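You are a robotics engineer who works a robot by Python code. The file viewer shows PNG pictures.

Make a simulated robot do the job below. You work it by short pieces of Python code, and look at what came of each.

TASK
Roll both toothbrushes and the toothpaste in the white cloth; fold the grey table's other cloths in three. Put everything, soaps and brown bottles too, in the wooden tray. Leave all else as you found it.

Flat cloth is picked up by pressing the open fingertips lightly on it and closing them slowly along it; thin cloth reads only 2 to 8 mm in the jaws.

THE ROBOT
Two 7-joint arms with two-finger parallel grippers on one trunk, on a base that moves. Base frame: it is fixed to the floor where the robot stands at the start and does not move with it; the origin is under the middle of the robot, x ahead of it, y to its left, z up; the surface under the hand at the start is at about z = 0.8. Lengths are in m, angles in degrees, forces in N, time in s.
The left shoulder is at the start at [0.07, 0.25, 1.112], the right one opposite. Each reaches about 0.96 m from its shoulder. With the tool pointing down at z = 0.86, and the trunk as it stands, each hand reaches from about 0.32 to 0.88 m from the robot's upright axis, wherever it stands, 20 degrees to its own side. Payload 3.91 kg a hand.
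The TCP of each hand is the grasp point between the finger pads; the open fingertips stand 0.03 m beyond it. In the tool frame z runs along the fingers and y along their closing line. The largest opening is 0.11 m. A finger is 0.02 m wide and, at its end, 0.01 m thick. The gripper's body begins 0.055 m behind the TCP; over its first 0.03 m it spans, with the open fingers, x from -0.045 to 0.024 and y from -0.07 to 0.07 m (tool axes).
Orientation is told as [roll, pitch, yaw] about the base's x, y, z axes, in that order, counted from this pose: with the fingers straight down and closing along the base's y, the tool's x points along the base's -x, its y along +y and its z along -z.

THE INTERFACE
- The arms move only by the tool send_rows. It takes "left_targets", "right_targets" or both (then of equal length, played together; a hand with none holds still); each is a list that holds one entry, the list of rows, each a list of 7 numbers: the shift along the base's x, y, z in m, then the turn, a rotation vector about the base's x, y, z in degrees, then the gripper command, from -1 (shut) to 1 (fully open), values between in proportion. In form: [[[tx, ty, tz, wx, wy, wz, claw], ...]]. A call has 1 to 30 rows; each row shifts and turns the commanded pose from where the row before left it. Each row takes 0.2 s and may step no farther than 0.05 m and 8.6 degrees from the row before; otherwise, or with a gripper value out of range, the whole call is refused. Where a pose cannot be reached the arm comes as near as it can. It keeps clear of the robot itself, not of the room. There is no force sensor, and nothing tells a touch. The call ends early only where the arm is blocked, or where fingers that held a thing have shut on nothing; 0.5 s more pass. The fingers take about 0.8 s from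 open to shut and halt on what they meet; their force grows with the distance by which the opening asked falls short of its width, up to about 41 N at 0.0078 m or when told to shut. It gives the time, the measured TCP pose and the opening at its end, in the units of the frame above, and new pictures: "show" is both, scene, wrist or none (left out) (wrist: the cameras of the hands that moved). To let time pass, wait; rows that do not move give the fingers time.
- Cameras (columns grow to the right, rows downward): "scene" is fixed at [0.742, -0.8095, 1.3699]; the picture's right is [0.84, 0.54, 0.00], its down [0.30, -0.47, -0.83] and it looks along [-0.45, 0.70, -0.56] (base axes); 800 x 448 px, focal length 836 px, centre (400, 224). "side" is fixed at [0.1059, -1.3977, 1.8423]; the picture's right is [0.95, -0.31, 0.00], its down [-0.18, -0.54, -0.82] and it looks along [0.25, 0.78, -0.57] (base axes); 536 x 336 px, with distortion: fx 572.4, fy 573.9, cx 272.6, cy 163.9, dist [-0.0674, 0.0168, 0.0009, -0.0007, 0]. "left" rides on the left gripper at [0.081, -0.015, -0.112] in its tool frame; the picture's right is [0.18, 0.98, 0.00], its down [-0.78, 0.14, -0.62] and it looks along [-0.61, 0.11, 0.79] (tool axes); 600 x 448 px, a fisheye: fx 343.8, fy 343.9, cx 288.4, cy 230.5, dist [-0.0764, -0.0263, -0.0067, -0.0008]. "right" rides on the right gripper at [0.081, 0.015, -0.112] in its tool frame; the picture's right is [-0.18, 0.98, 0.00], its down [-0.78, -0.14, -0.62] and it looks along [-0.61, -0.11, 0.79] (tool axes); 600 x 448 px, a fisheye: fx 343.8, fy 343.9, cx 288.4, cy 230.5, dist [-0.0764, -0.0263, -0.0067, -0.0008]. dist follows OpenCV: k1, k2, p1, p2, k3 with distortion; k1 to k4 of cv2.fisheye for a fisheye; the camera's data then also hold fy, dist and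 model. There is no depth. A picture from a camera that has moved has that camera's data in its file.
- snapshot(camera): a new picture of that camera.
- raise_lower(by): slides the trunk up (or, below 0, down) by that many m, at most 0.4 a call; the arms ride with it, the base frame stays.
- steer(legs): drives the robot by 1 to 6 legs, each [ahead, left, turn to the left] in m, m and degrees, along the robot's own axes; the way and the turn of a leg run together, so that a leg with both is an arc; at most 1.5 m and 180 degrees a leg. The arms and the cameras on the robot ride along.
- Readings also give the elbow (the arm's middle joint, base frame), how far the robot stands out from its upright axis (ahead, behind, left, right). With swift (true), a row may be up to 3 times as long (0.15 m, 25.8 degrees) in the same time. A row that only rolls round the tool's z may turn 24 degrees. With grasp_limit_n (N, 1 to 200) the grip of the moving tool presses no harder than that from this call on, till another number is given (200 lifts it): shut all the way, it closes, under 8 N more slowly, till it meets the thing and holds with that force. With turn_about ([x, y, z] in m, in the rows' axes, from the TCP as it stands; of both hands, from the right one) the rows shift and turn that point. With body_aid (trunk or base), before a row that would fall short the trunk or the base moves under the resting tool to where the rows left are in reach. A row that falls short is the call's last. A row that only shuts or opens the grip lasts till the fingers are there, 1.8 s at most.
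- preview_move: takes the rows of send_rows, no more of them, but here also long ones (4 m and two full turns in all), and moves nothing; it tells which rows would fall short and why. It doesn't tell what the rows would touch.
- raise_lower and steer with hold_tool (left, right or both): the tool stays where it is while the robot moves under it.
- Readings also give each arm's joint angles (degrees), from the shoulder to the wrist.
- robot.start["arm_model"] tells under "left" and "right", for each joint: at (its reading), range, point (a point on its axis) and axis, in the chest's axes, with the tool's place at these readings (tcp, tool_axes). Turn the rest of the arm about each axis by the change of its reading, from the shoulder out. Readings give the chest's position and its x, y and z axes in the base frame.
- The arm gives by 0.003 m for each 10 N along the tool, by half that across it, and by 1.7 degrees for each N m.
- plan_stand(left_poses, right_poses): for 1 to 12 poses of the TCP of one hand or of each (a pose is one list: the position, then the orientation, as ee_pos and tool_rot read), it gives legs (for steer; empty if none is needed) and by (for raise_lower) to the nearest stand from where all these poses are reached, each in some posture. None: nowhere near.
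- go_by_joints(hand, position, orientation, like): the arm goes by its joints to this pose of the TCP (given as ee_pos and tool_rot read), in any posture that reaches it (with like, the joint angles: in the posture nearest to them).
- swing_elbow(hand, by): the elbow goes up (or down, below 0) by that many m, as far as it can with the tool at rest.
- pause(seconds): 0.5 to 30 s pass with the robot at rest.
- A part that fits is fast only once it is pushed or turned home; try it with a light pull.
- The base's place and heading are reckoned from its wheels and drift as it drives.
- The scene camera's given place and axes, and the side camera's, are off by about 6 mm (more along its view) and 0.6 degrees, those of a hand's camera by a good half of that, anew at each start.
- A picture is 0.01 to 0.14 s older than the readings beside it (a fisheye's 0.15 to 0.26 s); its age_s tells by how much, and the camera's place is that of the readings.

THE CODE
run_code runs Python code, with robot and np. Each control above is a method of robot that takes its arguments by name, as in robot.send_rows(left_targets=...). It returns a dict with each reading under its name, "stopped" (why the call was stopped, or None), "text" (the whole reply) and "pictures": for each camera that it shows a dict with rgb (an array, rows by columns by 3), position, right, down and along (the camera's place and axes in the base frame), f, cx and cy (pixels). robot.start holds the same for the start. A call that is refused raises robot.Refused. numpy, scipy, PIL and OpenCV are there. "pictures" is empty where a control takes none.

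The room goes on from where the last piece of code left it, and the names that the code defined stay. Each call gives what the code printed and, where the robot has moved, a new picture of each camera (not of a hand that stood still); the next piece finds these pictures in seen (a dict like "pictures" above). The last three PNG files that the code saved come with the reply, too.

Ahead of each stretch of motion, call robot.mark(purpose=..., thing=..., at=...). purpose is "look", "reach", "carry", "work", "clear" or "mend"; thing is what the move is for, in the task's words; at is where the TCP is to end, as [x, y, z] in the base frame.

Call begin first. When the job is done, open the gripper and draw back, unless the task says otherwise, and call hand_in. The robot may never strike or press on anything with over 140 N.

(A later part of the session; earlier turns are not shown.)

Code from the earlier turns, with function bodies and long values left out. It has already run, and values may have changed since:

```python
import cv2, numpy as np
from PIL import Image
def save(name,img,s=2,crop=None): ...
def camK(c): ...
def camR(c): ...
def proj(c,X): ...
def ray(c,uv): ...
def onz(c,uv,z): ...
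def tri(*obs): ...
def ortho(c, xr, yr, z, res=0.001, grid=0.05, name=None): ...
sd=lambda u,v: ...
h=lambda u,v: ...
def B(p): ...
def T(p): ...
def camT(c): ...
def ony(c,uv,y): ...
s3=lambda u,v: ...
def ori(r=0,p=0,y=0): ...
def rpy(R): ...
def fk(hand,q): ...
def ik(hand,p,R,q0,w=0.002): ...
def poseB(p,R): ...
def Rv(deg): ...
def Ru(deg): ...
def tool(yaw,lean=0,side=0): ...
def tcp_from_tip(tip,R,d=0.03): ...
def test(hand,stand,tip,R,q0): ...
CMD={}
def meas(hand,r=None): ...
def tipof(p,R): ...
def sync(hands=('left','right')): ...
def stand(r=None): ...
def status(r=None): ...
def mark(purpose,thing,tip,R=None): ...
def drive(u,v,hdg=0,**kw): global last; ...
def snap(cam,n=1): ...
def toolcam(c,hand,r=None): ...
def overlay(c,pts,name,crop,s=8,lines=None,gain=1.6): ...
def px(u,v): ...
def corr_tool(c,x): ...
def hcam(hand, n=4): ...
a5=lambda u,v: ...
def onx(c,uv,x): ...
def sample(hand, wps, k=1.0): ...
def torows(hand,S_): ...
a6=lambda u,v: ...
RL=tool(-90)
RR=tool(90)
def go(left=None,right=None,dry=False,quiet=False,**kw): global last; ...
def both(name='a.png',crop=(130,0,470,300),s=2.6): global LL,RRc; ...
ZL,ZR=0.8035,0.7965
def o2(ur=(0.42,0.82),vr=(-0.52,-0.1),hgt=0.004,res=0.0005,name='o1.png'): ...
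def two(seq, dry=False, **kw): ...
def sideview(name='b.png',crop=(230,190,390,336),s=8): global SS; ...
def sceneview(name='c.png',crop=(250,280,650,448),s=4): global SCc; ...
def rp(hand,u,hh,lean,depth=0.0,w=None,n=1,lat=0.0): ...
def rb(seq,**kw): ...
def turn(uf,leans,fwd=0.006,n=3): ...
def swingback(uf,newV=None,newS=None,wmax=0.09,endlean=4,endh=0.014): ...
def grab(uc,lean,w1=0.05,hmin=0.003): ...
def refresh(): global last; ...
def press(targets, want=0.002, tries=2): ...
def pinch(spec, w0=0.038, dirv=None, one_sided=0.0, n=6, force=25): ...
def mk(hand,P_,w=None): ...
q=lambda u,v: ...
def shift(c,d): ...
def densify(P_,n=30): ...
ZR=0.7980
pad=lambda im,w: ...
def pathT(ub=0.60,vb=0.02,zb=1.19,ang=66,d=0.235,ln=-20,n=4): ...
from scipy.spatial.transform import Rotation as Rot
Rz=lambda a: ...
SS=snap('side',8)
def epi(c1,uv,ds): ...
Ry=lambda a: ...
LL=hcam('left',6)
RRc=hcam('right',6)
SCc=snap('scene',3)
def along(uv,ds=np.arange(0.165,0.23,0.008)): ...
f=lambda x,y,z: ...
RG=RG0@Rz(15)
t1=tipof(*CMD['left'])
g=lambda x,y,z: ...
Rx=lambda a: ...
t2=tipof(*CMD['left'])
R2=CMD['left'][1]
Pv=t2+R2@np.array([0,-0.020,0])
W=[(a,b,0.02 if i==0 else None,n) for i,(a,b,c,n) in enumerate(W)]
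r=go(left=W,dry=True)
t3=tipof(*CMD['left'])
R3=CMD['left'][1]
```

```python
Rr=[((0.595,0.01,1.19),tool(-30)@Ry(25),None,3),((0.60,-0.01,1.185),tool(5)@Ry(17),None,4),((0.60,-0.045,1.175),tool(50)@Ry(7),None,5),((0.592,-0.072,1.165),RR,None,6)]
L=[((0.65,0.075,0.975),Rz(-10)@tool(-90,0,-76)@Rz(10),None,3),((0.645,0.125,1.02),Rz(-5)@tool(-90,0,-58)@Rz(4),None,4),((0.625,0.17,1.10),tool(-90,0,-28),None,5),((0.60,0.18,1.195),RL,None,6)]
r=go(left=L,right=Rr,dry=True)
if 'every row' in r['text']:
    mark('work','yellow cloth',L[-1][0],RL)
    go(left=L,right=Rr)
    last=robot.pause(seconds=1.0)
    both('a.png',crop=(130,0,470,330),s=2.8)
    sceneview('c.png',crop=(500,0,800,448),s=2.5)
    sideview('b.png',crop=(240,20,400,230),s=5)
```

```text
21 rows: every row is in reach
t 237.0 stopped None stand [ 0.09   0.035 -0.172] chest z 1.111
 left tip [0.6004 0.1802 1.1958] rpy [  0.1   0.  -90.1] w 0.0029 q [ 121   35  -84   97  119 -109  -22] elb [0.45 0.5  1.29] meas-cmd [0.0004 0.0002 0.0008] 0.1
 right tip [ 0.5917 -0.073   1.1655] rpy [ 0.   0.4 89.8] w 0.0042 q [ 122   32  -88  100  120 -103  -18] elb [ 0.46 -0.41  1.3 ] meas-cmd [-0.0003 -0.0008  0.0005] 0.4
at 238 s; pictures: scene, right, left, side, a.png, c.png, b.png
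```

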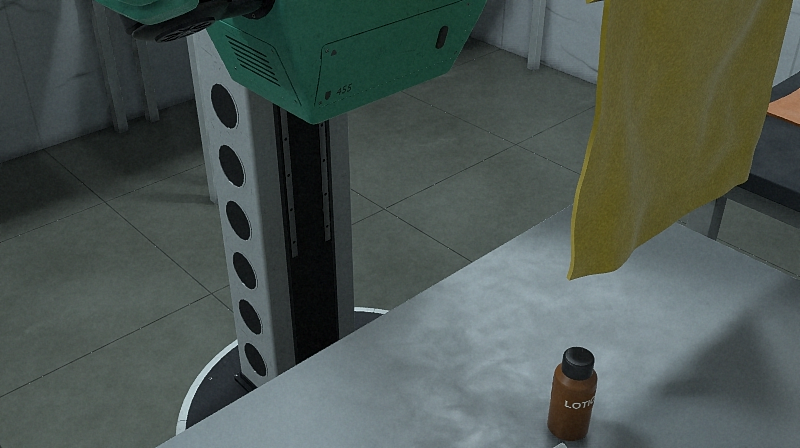

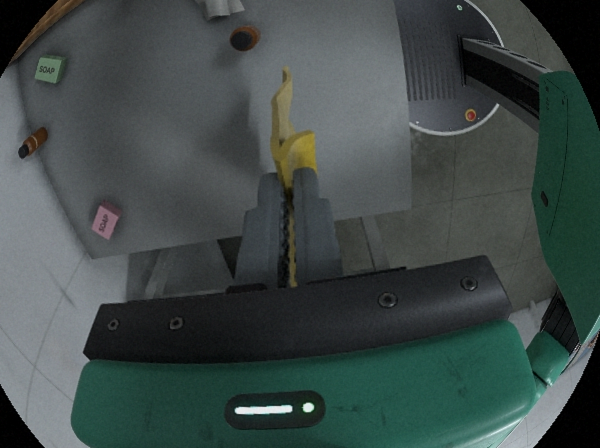

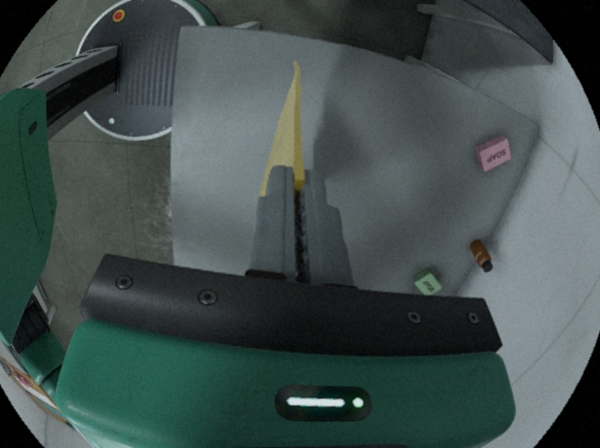

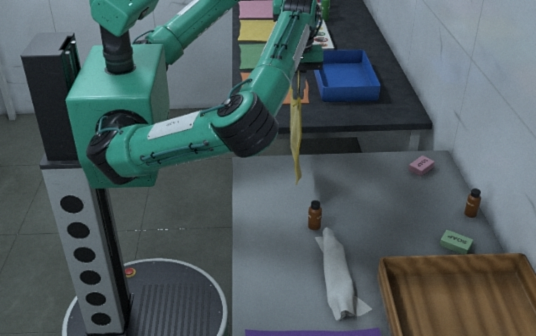

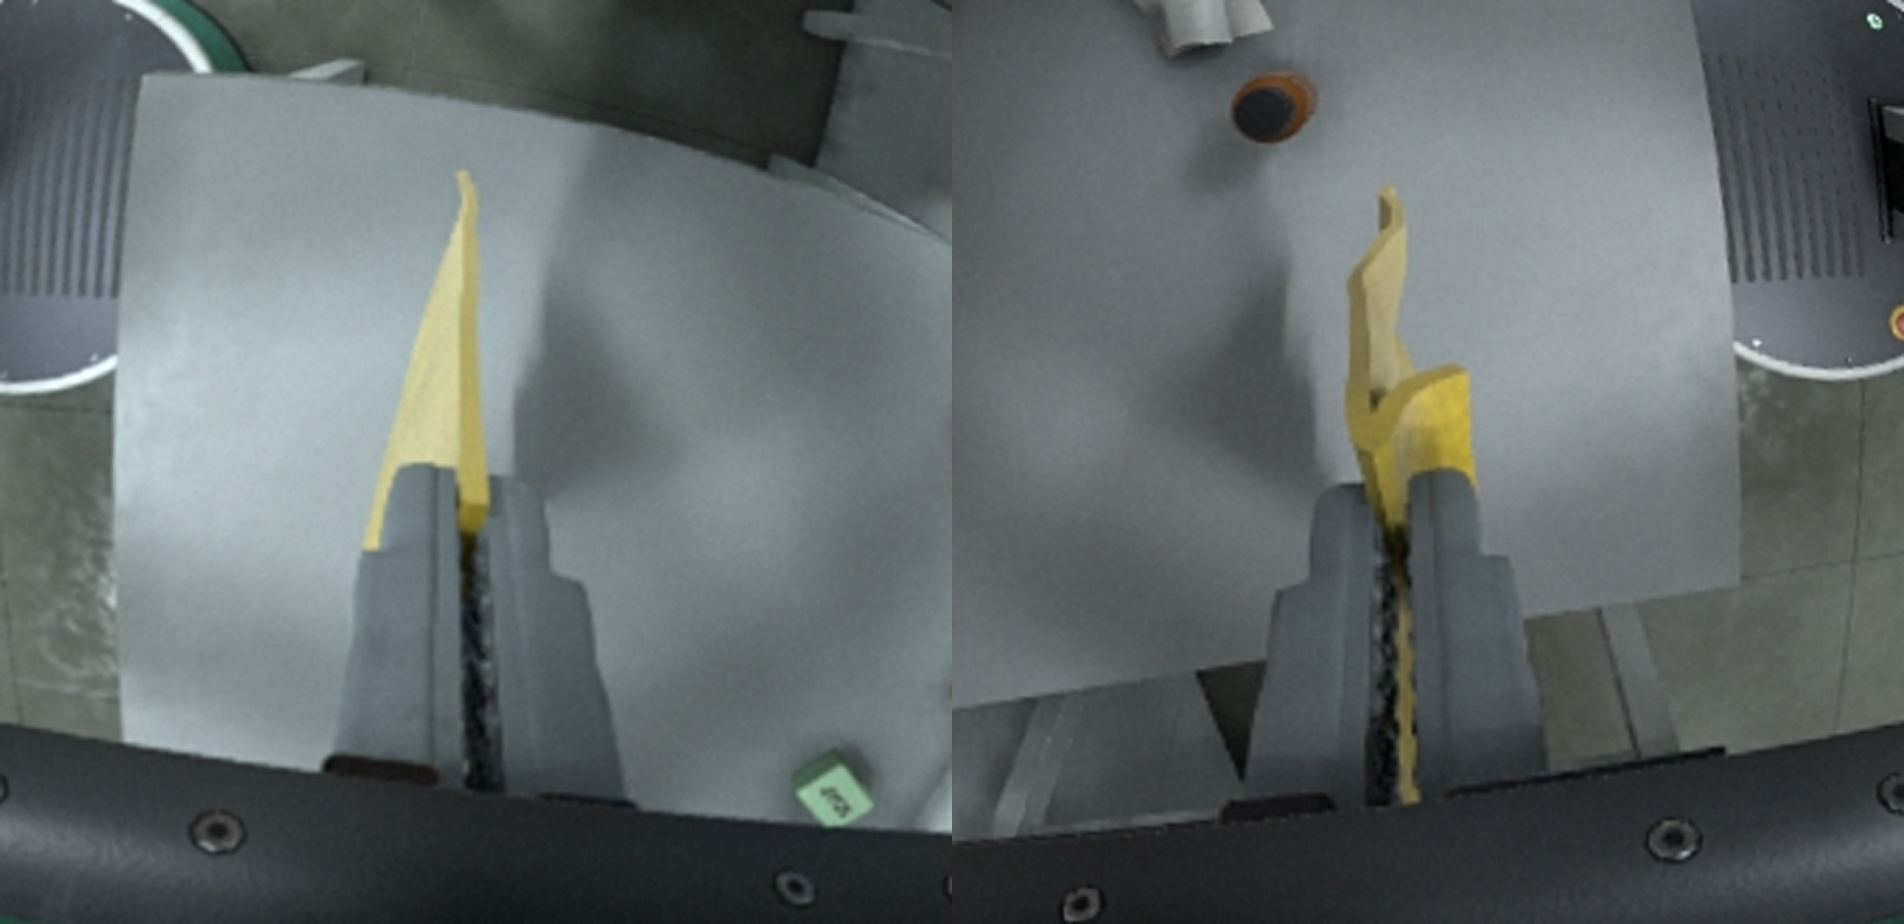

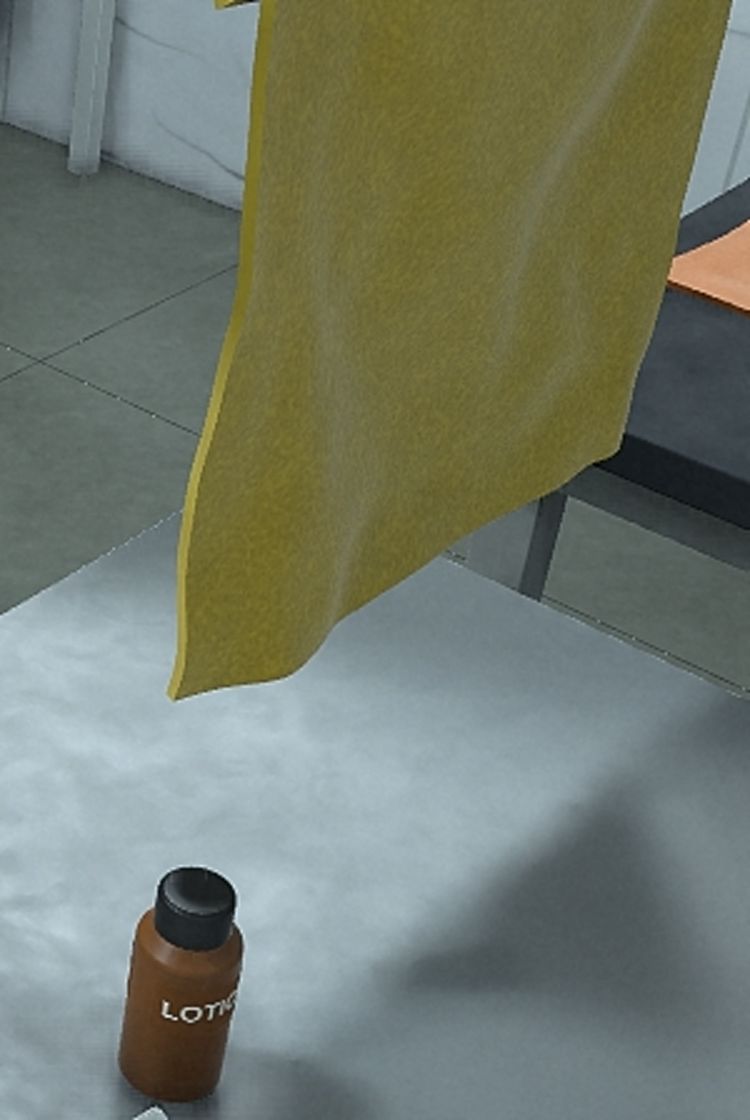

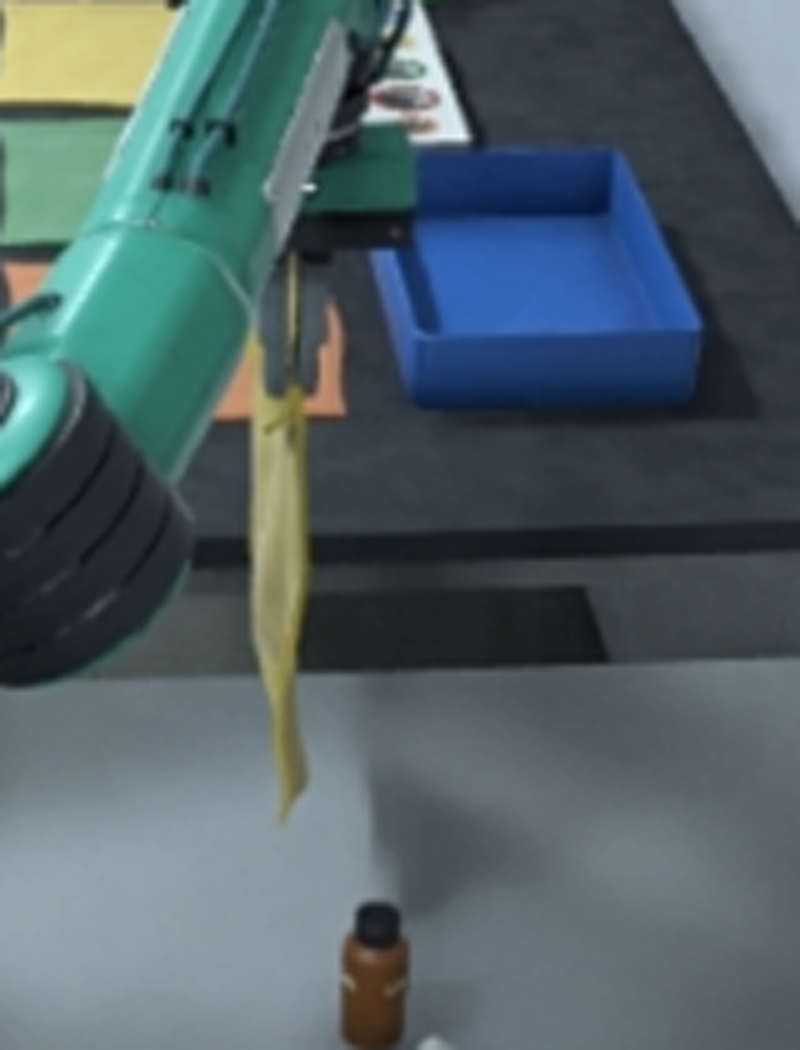

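```python
print('C',tri((SCc,(570,279)),(RRc,(284.8,67.5))),tri((SCc,(570,279)),(SS,(296.6,184))))
print('D',tri((SCc,(748,181)),(LL,(295,61.5))))
print(T(np.array([0.742,-0.8095,1.3699])),SCc['position'])
print('bottle base',onz(SCc,(570,432),0.80))
```

```text
C (array([ 0.593 , -0.0895,  0.9135]), array([0.0018, 0.0018])) (array([ 0.594 , -0.0948,  0.9156]), array([0.0011, 0.0011]))
D (array([0.6072, 0.1948, 0.9052]), array([0.003, 0.003]))
[ 0.91924462 -0.60070258  1.3699    ] [ 0.91924462 -0.60070258  1.3699    ]
bottle base [ 0.64700473 -0.14175151  0.8       ]
at 238 s; pictures: none, as the robot has not moved
```

```python
VL,VR=0.180,-0.074
def zz(P):
    # (u,h of left tip, cloth tilt from vertical (+ = top away), lean, rows)
    L=[];Rr=[]
    for u,h,t,ln,n in P:
        L.append(((u+0.004,VL,ZL+h),tool(-90,ln),None,n))
        Rr.append(((u-0.004-0.033*np.sin(np.radians(t)),VR,ZR+h-0.033*np.cos(np.radians(t))),tool(90,ln),None,n))
    return dict(left=L,right=Rr)
P1=[(0.515,0.335,0,0,6),(0.505,0.305,0,0,3),(0.525,0.284,0,0,3),(0.565,0.256,3,0,3),(0.605,0.215,0,0,4)]
r=go(dry=True,**zz(P1))
if 'every row' in r['text']:
    mark('work','yellow cloth',(0.609,VL,ZL+0.215),RL)
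    go(**zz(P1))
    both('a.png',crop=(130,0,470,330),s=2.8)
    sceneview('c.png',crop=(380,100,800,448),s=3)
    sideview('b.png',crop=(240,100,360,240),s=6)
```

```text
19 rows: every row is in reach
t 242.6 stopped None stand [ 0.09   0.035 -0.172] chest z 1.1116
 left tip [0.609 0.18  1.019] rpy [  0.1  -0.1 -90.1] w 0.0029 q [111  39 -96 110 107 -92 -20] elb [0.46 0.52 1.23] meas-cmd [-0.      0.0001  0.0005] 0.2
 right tip [ 0.6005 -0.0738  0.9808] rpy [-0.   0.2 89.9] w 0.0042 q [108  35 -98 111 105 -88 -15] elb [ 0.48 -0.43  1.22] meas-cmd [-0.0005  0.0003  0.0008] 0.2
at 243 s; pictures: scene, right, left, side, a.png, c.png, b.png
```

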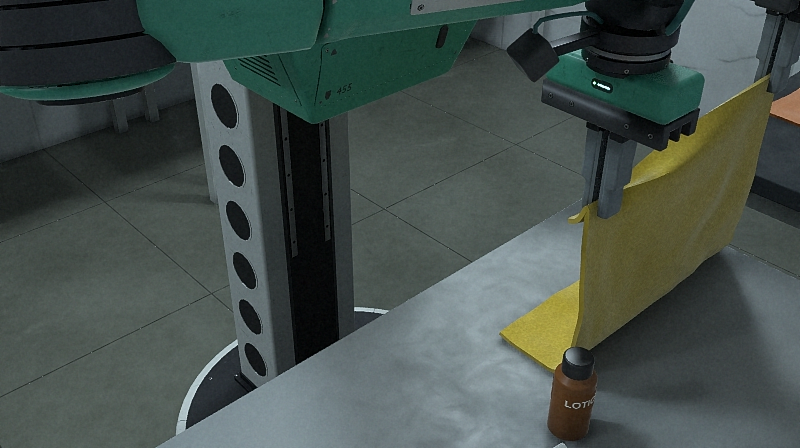

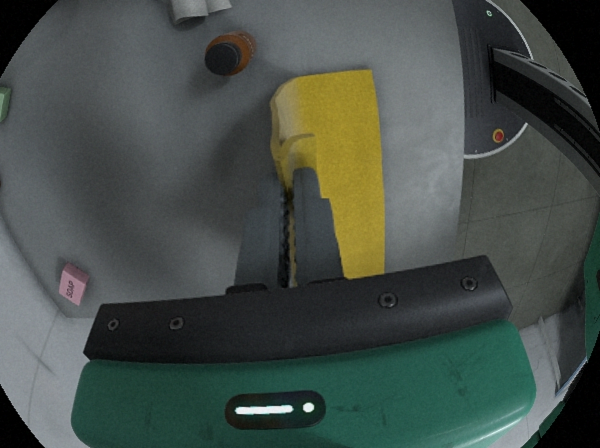

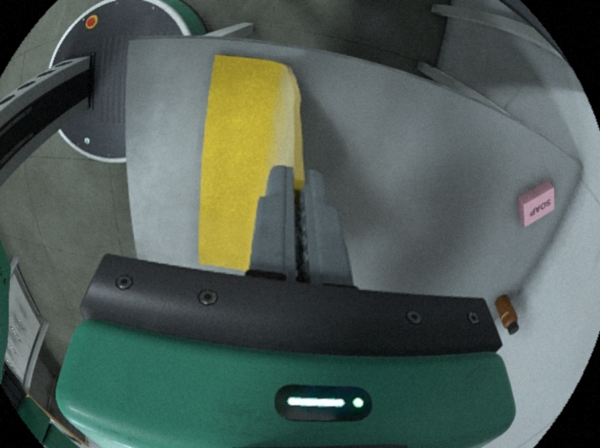

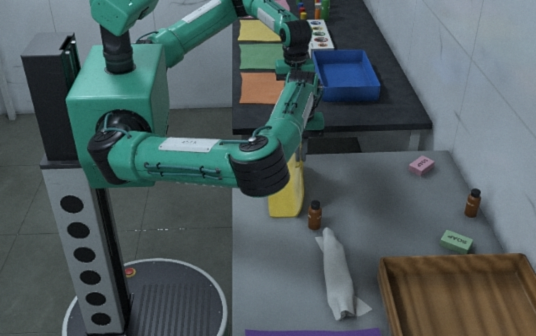

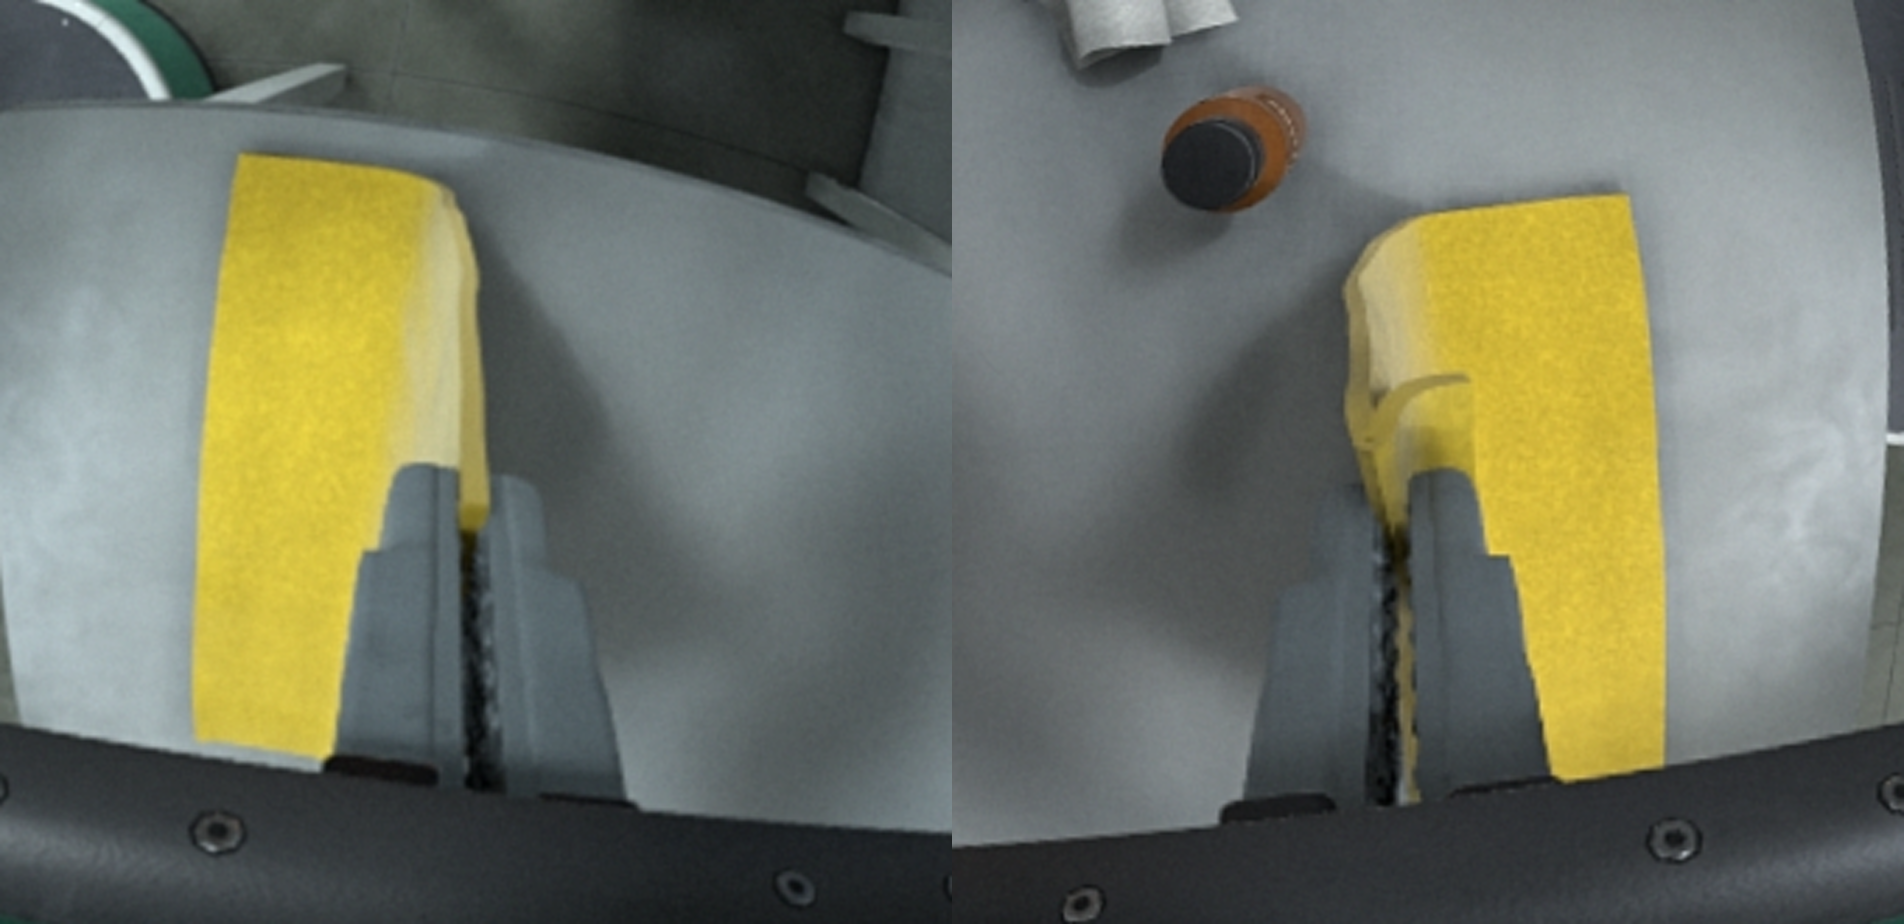

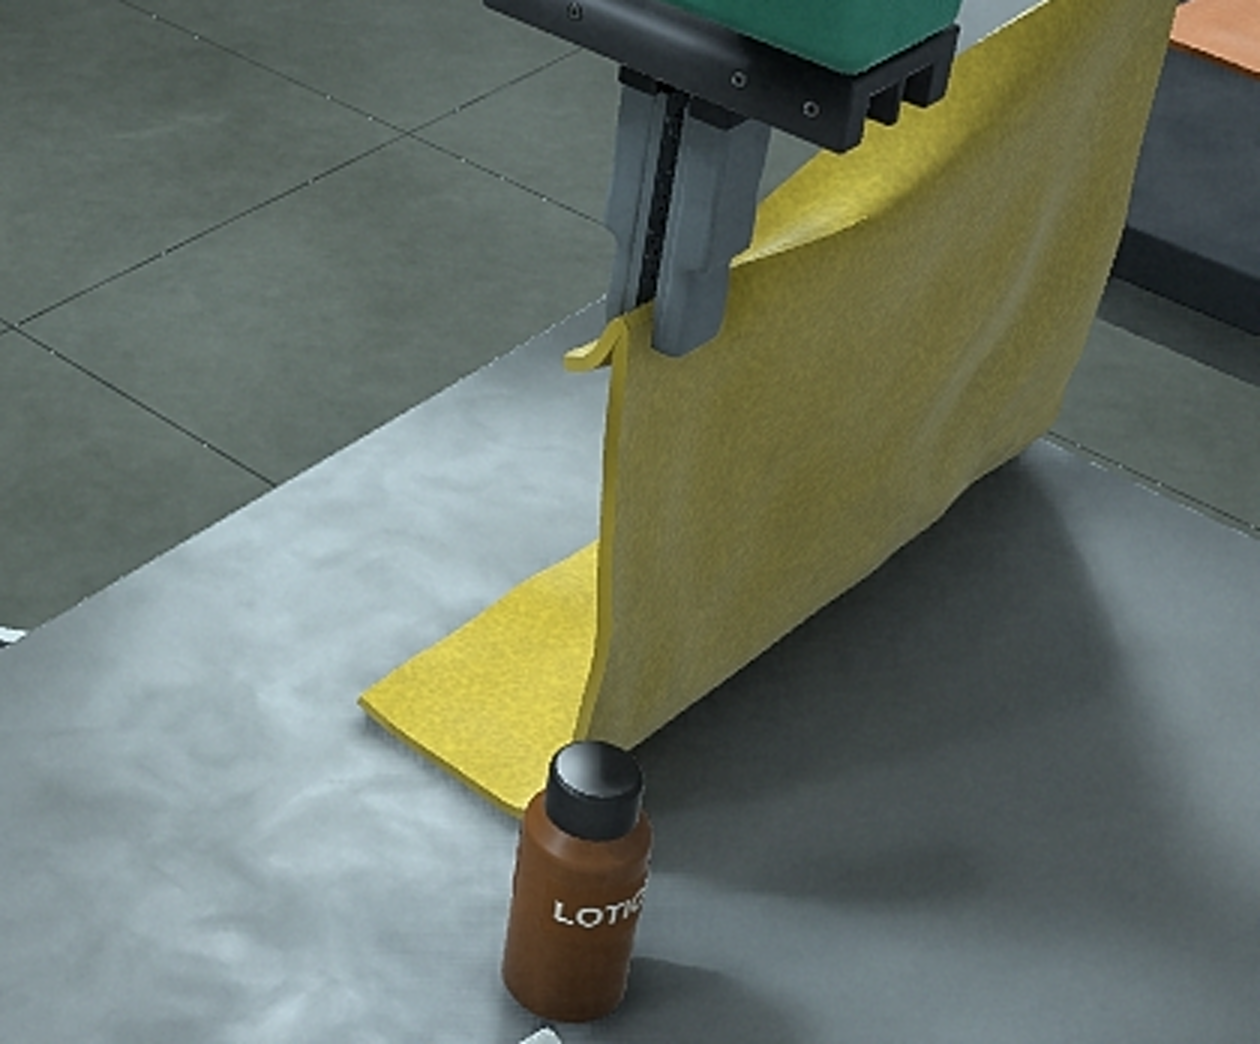

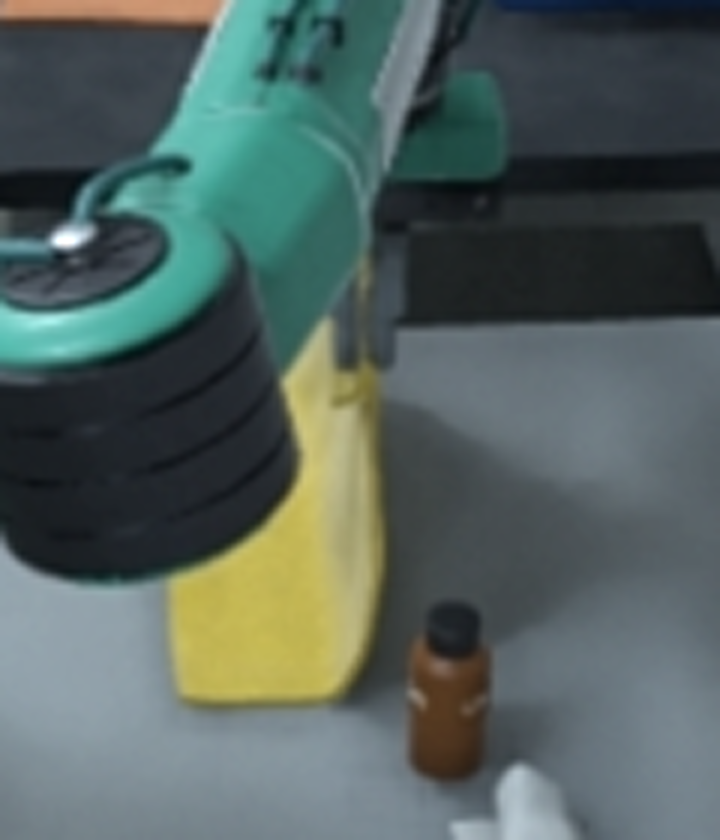

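```python
def vplane(c,v,ur=(0.46,0.66),hr=(-0.01,0.19),z0=0.80,res=0.0004,gain=1.25):
    us=np.arange(ur[0],ur[1],res);hs=np.arange(hr[1],hr[0],-res)
    Hg,Ug=np.meshgrid(hs,us,indexing='ij')
    uv=proj(c,np.stack([Ug.ravel(),np.full(Ug.size,v),z0+Hg.ravel()],1))
    im=cv2.remap(c['rgb'],uv[:,0].reshape(Ug.shape).astype(np.float32),uv[:,1].reshape(Ug.shape).astype(np.float32),cv2.INTER_CUBIC)
    im=np.clip(im*float(gain),0,255).astype(np.uint8);ov=im.copy()
    for u in np.arange(np.ceil(ur[0]/0.02)*0.02,ur[1],0.02):
        q=int(round((u-ur[0])/res));cv2.line(ov,(q,0),(q,im.shape[0]),(255,0,0),1)
    for h in np.arange(0,hr[1],0.02):
        q=int(round((hr[1]-h)/res));cv2.line(ov,(0,q),(im.shape[1],q),(255,0,0),1)
    im=cv2.addWeighted(ov,0.25,im,0.75,0)
    for u in np.arange(np.ceil(ur[0]/0.02)*0.02,ur[1],0.02): cv2.putText(im,'%.2f'%u,(int((u-ur[0])/res)-14,12),0,0.4,(255,255,255),1)
    for h in np.arange(0,hr[1],0.02): cv2.putText(im,'%.2f'%h,(2,int((hr[1]-h)/res)-2),0,0.4,(255,255,255),1)
    return im
print('C',onz(RRc,(130+(1630-952)/2.8,195/2.8),ZR+0.004),onz(SCc,(500,334),0.804),'D',onz(LL,(130+240/2.8,154/2.8),ZL+0.004))
o2((0.46,0.68),(-0.14,0.22),hgt=0.004,res=0.0005,name='o1.png')
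Image.fromarray(np.hstack([vplane(LL,0.192,z0=ZL),vplane(RRc,-0.096,z0=ZR),vplane(SCc,-0.098)])).save('p.png')
```

```text
C [ 0.5186694  -0.08769799  0.802     ] [ 0.52088386 -0.09298834  0.804     ] D [0.52711545 0.202614   0.8075    ]
at 243 s; pictures: o1.png, p.png
```

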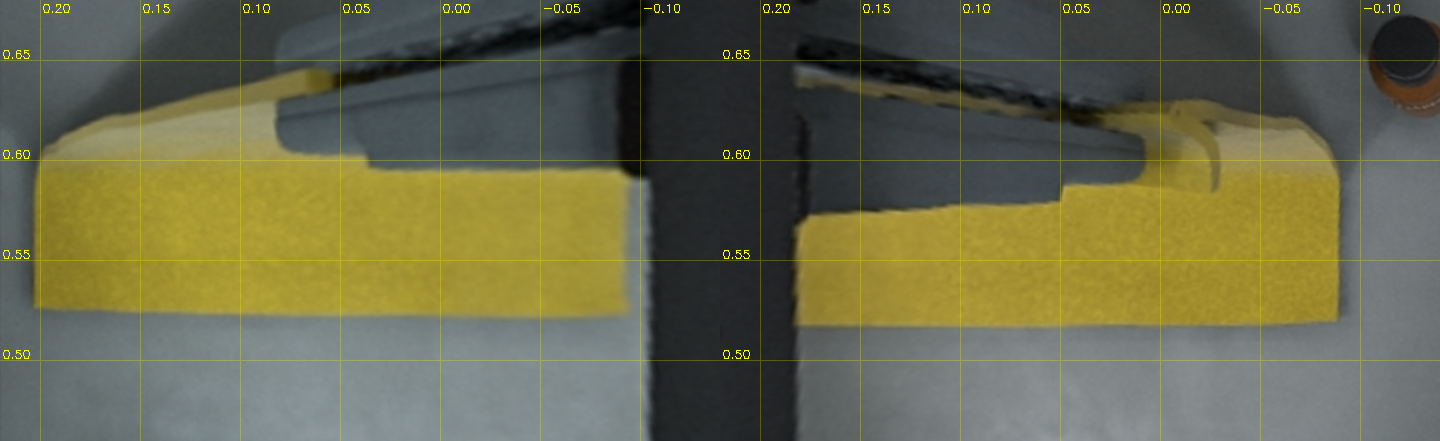

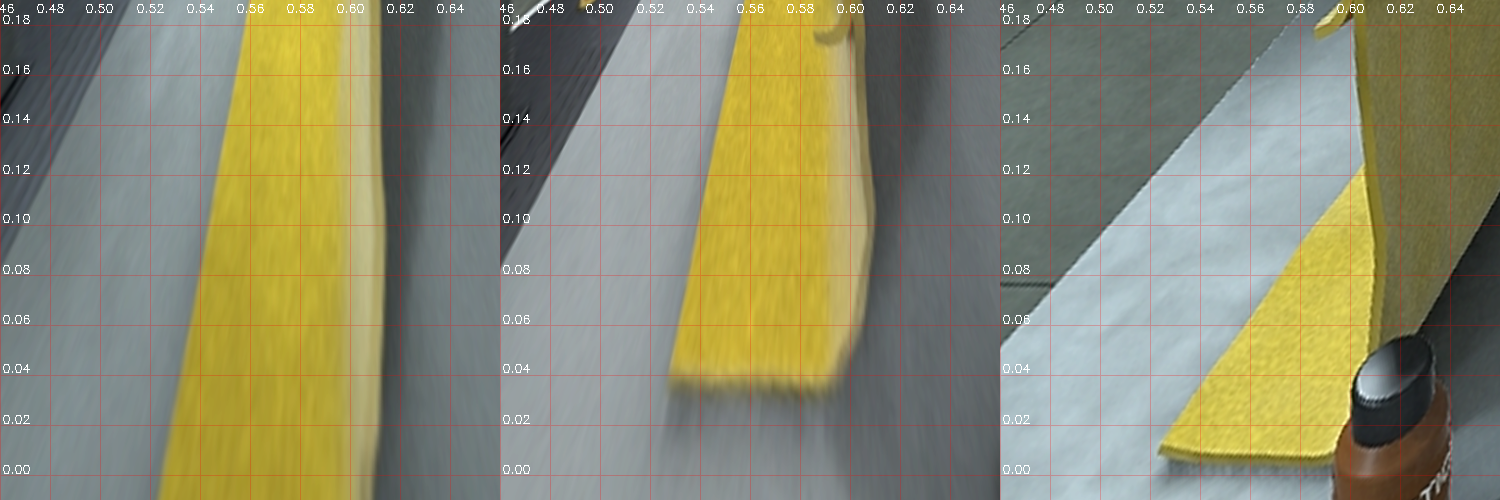

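```python
def sim2d(X0,path,Lb=0.018,th=0.0045,mu=0.8,dt=0.001,damp=3.0,grip=(-1,-2),frames=None,free=0.0):
    # explicit 2D strip; path: list of (u,h,lean,seconds) for the gripped node grip[0]; unit mass per node
    X=X0.copy();N=len(X);ds=np.linalg.norm(X0[1]-X0[0]);V=np.zeros_like(X);g=9.81
    kb=g*Lb**3/ds**2   # torque per rad for unit node mass
    ks=2.5e5;kc=5e4;out=[]
    I,J=np.meshgrid(np.arange(N),np.arange(N-1),indexing='ij');far=(np.abs(I-J-0.5)>2.2)
    cur=np.array([*X[grip[0]],0.0])
    for (u,h,ln,Tt) in path:
        n=int(Tt/dt);tgt=np.array([u,h,ln]) if u is not None else None
        for k in range(n):
            F=np.zeros_like(X);F[:,1]-=g
            E=X[1:]-X[:-1];l=np.linalg.norm(E,axis=1);t=E/l[:,None]
            fs=(ks*(l-ds)+60*((V[1:]-V[:-1])*t).sum(1))[:,None]*t;F[:-1]+=fs;F[1:]-=fs
            a=np.arctan2(t[:-1,0]*t[1:,1]-t[:-1,1]*t[1:,0],(t[:-1]*t[1:]).sum(1))
            nrm=np.stack([-t[:,1],t[:,0]],1)/l[:,None];M=(kb*a)[:,None]
            F[2:]-=M*nrm[1:];F[1:-1]+=M*(nrm[1:]+nrm[:-1]);F[:-2]-=M*nrm[:-1]
            pen=np.clip(th/2-X[:,1],0,None);fn=np.clip(kc*pen-(pen>0)*150*V[:,1],0,None);F[:,1]+=fn
            F[:,0]-=np.clip(V[:,0]*600,-mu*fn,mu*fn)
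            D=X[:,None]-X[None,:-1];s=np.clip((D*t[None]).sum(2)/l[None],0,1);C=D-s[...,None]*E[None];d=np.linalg.norm(C,axis=2)
            ii,jj=np.nonzero((d<th)&far)
            if len(ii):
                nn=C[ii,jj]/d[ii,jj][:,None];ss=s[ii,jj][:,None];vr=V[ii]-(V[jj]*(1-ss)+V[jj+1]*ss);vn=(vr*nn).sum(1)
                f=np.clip(kc*0.4*(th-d[ii,jj])-40*vn,0,None);tt=np.stack([-nn[:,1],nn[:,0]],1)
                ff=f[:,None]*nn-np.clip((vr*tt).sum(1)*150,-mu*f,mu*f)[:,None]*tt
                np.add.at(F,ii,ff);np.add.at(F,jj,-ff*(1-ss));np.add.at(F,jj+1,-ff*ss)
            V+=dt*(F-damp*V);X+=dt*V
            if tgt is not None:
                p=cur+(tgt-cur)*(k+1)/n;z=-np.array([np.sin(np.radians(p[2])),np.cos(np.radians(p[2]))])
                X[grip[0]]=p[:2];V[grip[0]]=0
                if len(grip)>1: X[grip[1]]=p[:2]+z*ds;V[grip[1]]=0
        if tgt is not None: cur=tgt
        out.append(X.copy())
    return out
def draw(outs,name,ur=(0.44,0.68),hr=(-0.01,0.24),res=0.0003):
    im=np.full((int((hr[1]-hr[0])/res),int((ur[1]-ur[0])/res),3),255,np.uint8)
    for u in np.arange(np.ceil(ur[0]/0.02)*0.02,ur[1],0.02):
        q=int((u-ur[0])/res);cv2.line(im,(q,0),(q,im.shape[0]),(220,220,220),1);cv2.putText(im,'%.2f'%u,(q-14,12),0,0.4,(0,0,0),1)
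    for h in np.arange(0,hr[1],0.02):
        q=int((hr[1]-h)/res);cv2.line(im,(0,q),(im.shape[1],q),(220,220,220),1)
    for k,X in enumerate(outs):
        c=tuple(int(a) for a in cv2.applyColorMap(np.uint8([[255*k/max(1,len(outs)-1)]]),cv2.COLORMAP_JET)[0,0])
        P=np.stack([(X[:,0]-ur[0])/res,(hr[1]-X[:,1])/res],1).astype(np.int32);cv2.polylines(im,[P],False,c,2)
        for i in range(0,len(P),10): cv2.circle(im,tuple(int(a) for a in P[i]),4,c,-1)
    if name: Image.fromarray(im).save(name)
    return im
X0=np.stack([np.full(31,0.505),0.305-0.29+np.arange(31)*0.01],1)
pa=[(0.525,0.296,0,.6),(0.565,0.268,0,.6),(0.605,0.227,0,.8),(0.605,0.227,0,.5)]
pb=[(0.565,0.213,0,.5),(0.53,0.188,0,.5),(0.505,0.155,0,.5),(0.505,0.13,0,.5),(0.52,0.118,0,.5),(0.56,0.10,15,.5),(0.60,0.07,35,.5),(0.62,0.045,50,.5),(None,0,0,1.0)]
ims=[]
for Lb in (0.014,0.02):
    o=sim2d(X0,pa+pb,Lb=Lb);ims.append(draw(o[3:],None))
Image.fromarray(np.hstack(ims)).save('p.png')
```

```text
at 243 s; pictures: p.png
```

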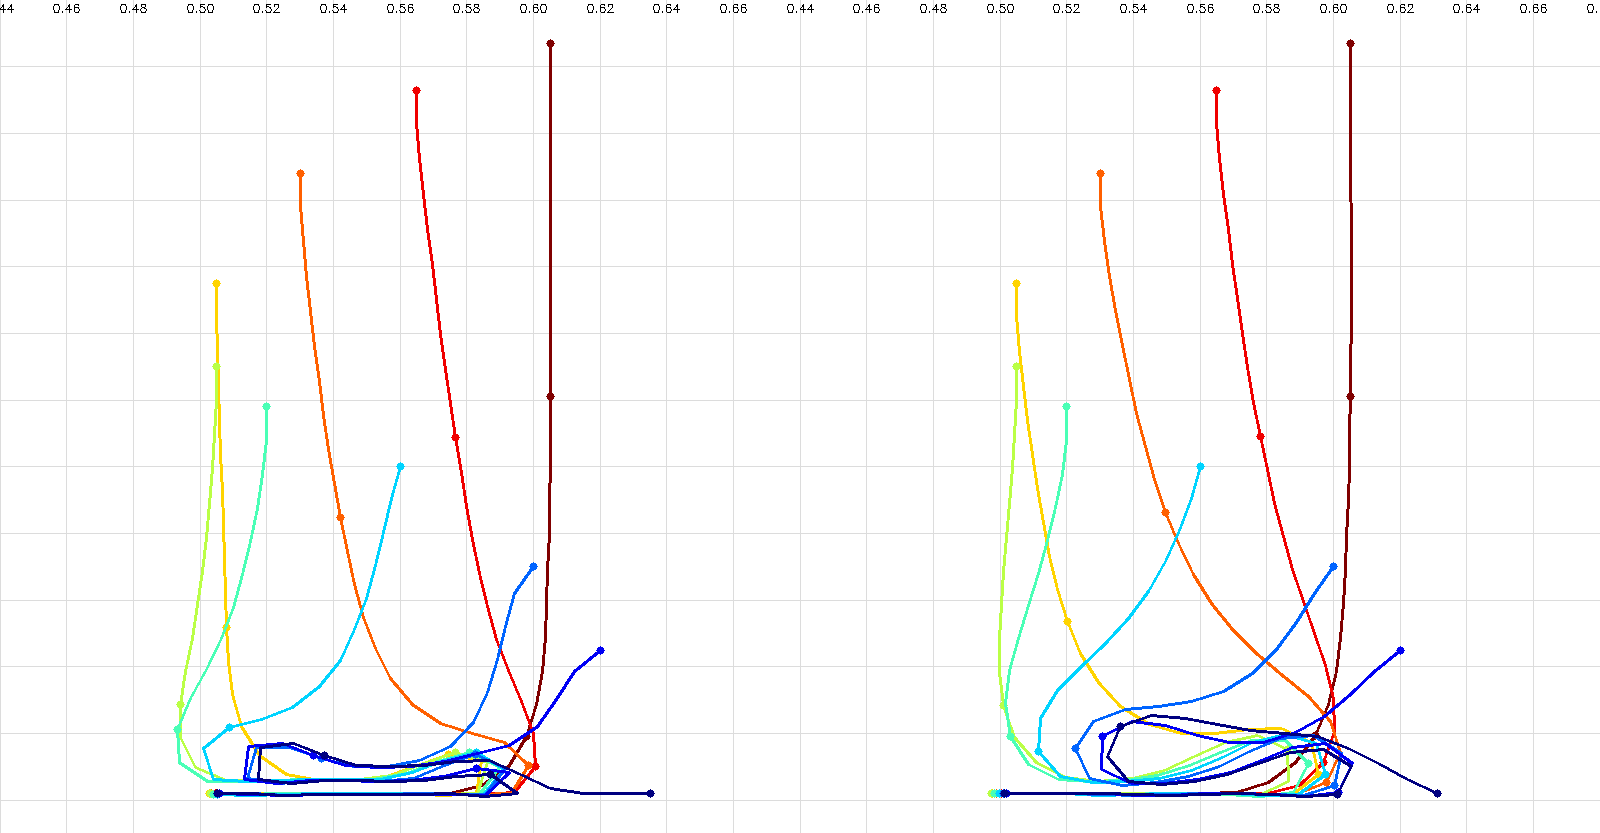

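```python
def init_L(edge,uh,h,N=31,ds=0.01,r=0.02):
    # flat from edge, arc, then up to the hand
    pts=[(edge+t,0.00225) for t in np.linspace(0,uh+0.005-r-edge,40)]
    pts+=[(uh+0.005-r+r*np.sin(a),0.00225+r-r*np.cos(a)) for a in np.linspace(0.05,np.pi/2,20)]
    pts+=[(uh+0.005*(1-t),r+0.003+t*(h+0.03-r)) for t in np.linspace(0.02,1,60)]
    P=np.array(pts);s=np.r_[0,np.cumsum(np.linalg.norm(np.diff(P,axis=0),axis=1))]
    q=np.arange(N)*ds;return np.stack([np.interp(q,s,P[:,0]),np.interp(q,s,P[:,1])],1)
X1=init_L(0.523,0.605,0.215);print(X1[-1])
def topnode(P): return [(u+0.01*np.sin(np.radians(ln)),h+0.01*np.cos(np.radians(ln)),ln,t) if u is not None else (u,h,ln,t) for u,h,ln,t in P]
pb=[(0.605,0.215,0,.4),(0.57,0.198,0,.5),(0.54,0.172,0,.5),(0.52,0.14,0,.5),(0.522,0.115,0,.4),(0.545,0.098,8,.4),(0.58,0.07,28,.5),(0.60,0.04,45,.4),(0.607,0.025,55,.3),(None,0,0,1.0)]
ims=[]
for Lb in (0.013,0.017):
    o=sim2d(X1,topnode(pb),Lb=Lb);ims.append(draw(o,None))
Image.fromarray(np.hstack(ims)).save('p.png')
```

```text
[0.60553794 0.22379288]
at 243 s; pictures: p.png
```

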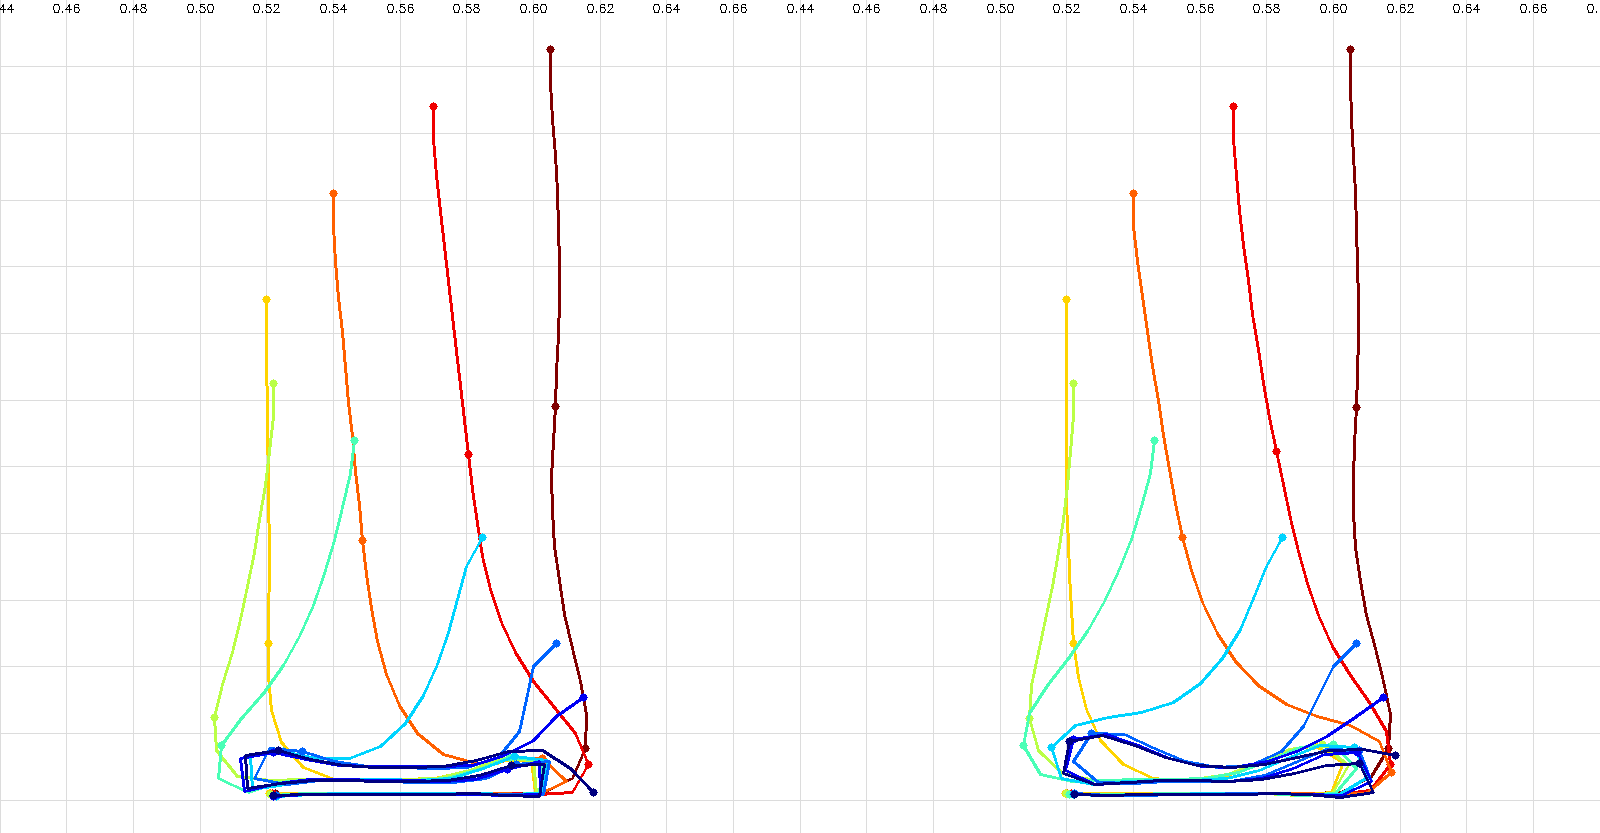

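```python
P2=[(0.578,0.195,-7,0,3),(0.552,0.168,-9,0,3),(0.533,0.140,-4,0,3),(0.531,0.120,2,0,3)]
r=go(dry=True,**zz(P2))
if 'every row' in r['text']:
    mark('work','yellow cloth',(0.535,VL,ZL+0.12),RL)
    go(**zz(P2))
    both('a.png',crop=(130,0,470,330),s=2.8)
    sceneview('c.png',crop=(380,130,800,448),s=3)
    o2((0.46,0.68),(-0.14,0.22),hgt=0.007,res=0.0005,name='o1.png')
```

```text
12 rows: every row is in reach
t 246.5 stopped None stand [ 0.09   0.035 -0.172] chest z 1.111
 left tip [0.5352 0.1804 0.9239] rpy [  0.1  -0.1 -90. ] w 0.0029 q [ 105   42 -101  126   98  -83   -8] elb [0.46 0.54 1.19] meas-cmd [0.0002 0.0005 0.0004] 0.1
 right tip [ 0.525  -0.0736  0.8851] rpy [ 0.2  0.1 89.9] w 0.0042 q [ 101   36 -103  126   94  -80   -2] elb [ 0.49 -0.44  1.17] meas-cmd [-0.0007  0.0005  0.0001] 0.2
at 247 s; pictures: scene, right, left, side, a.png, c.png, o1.png
```

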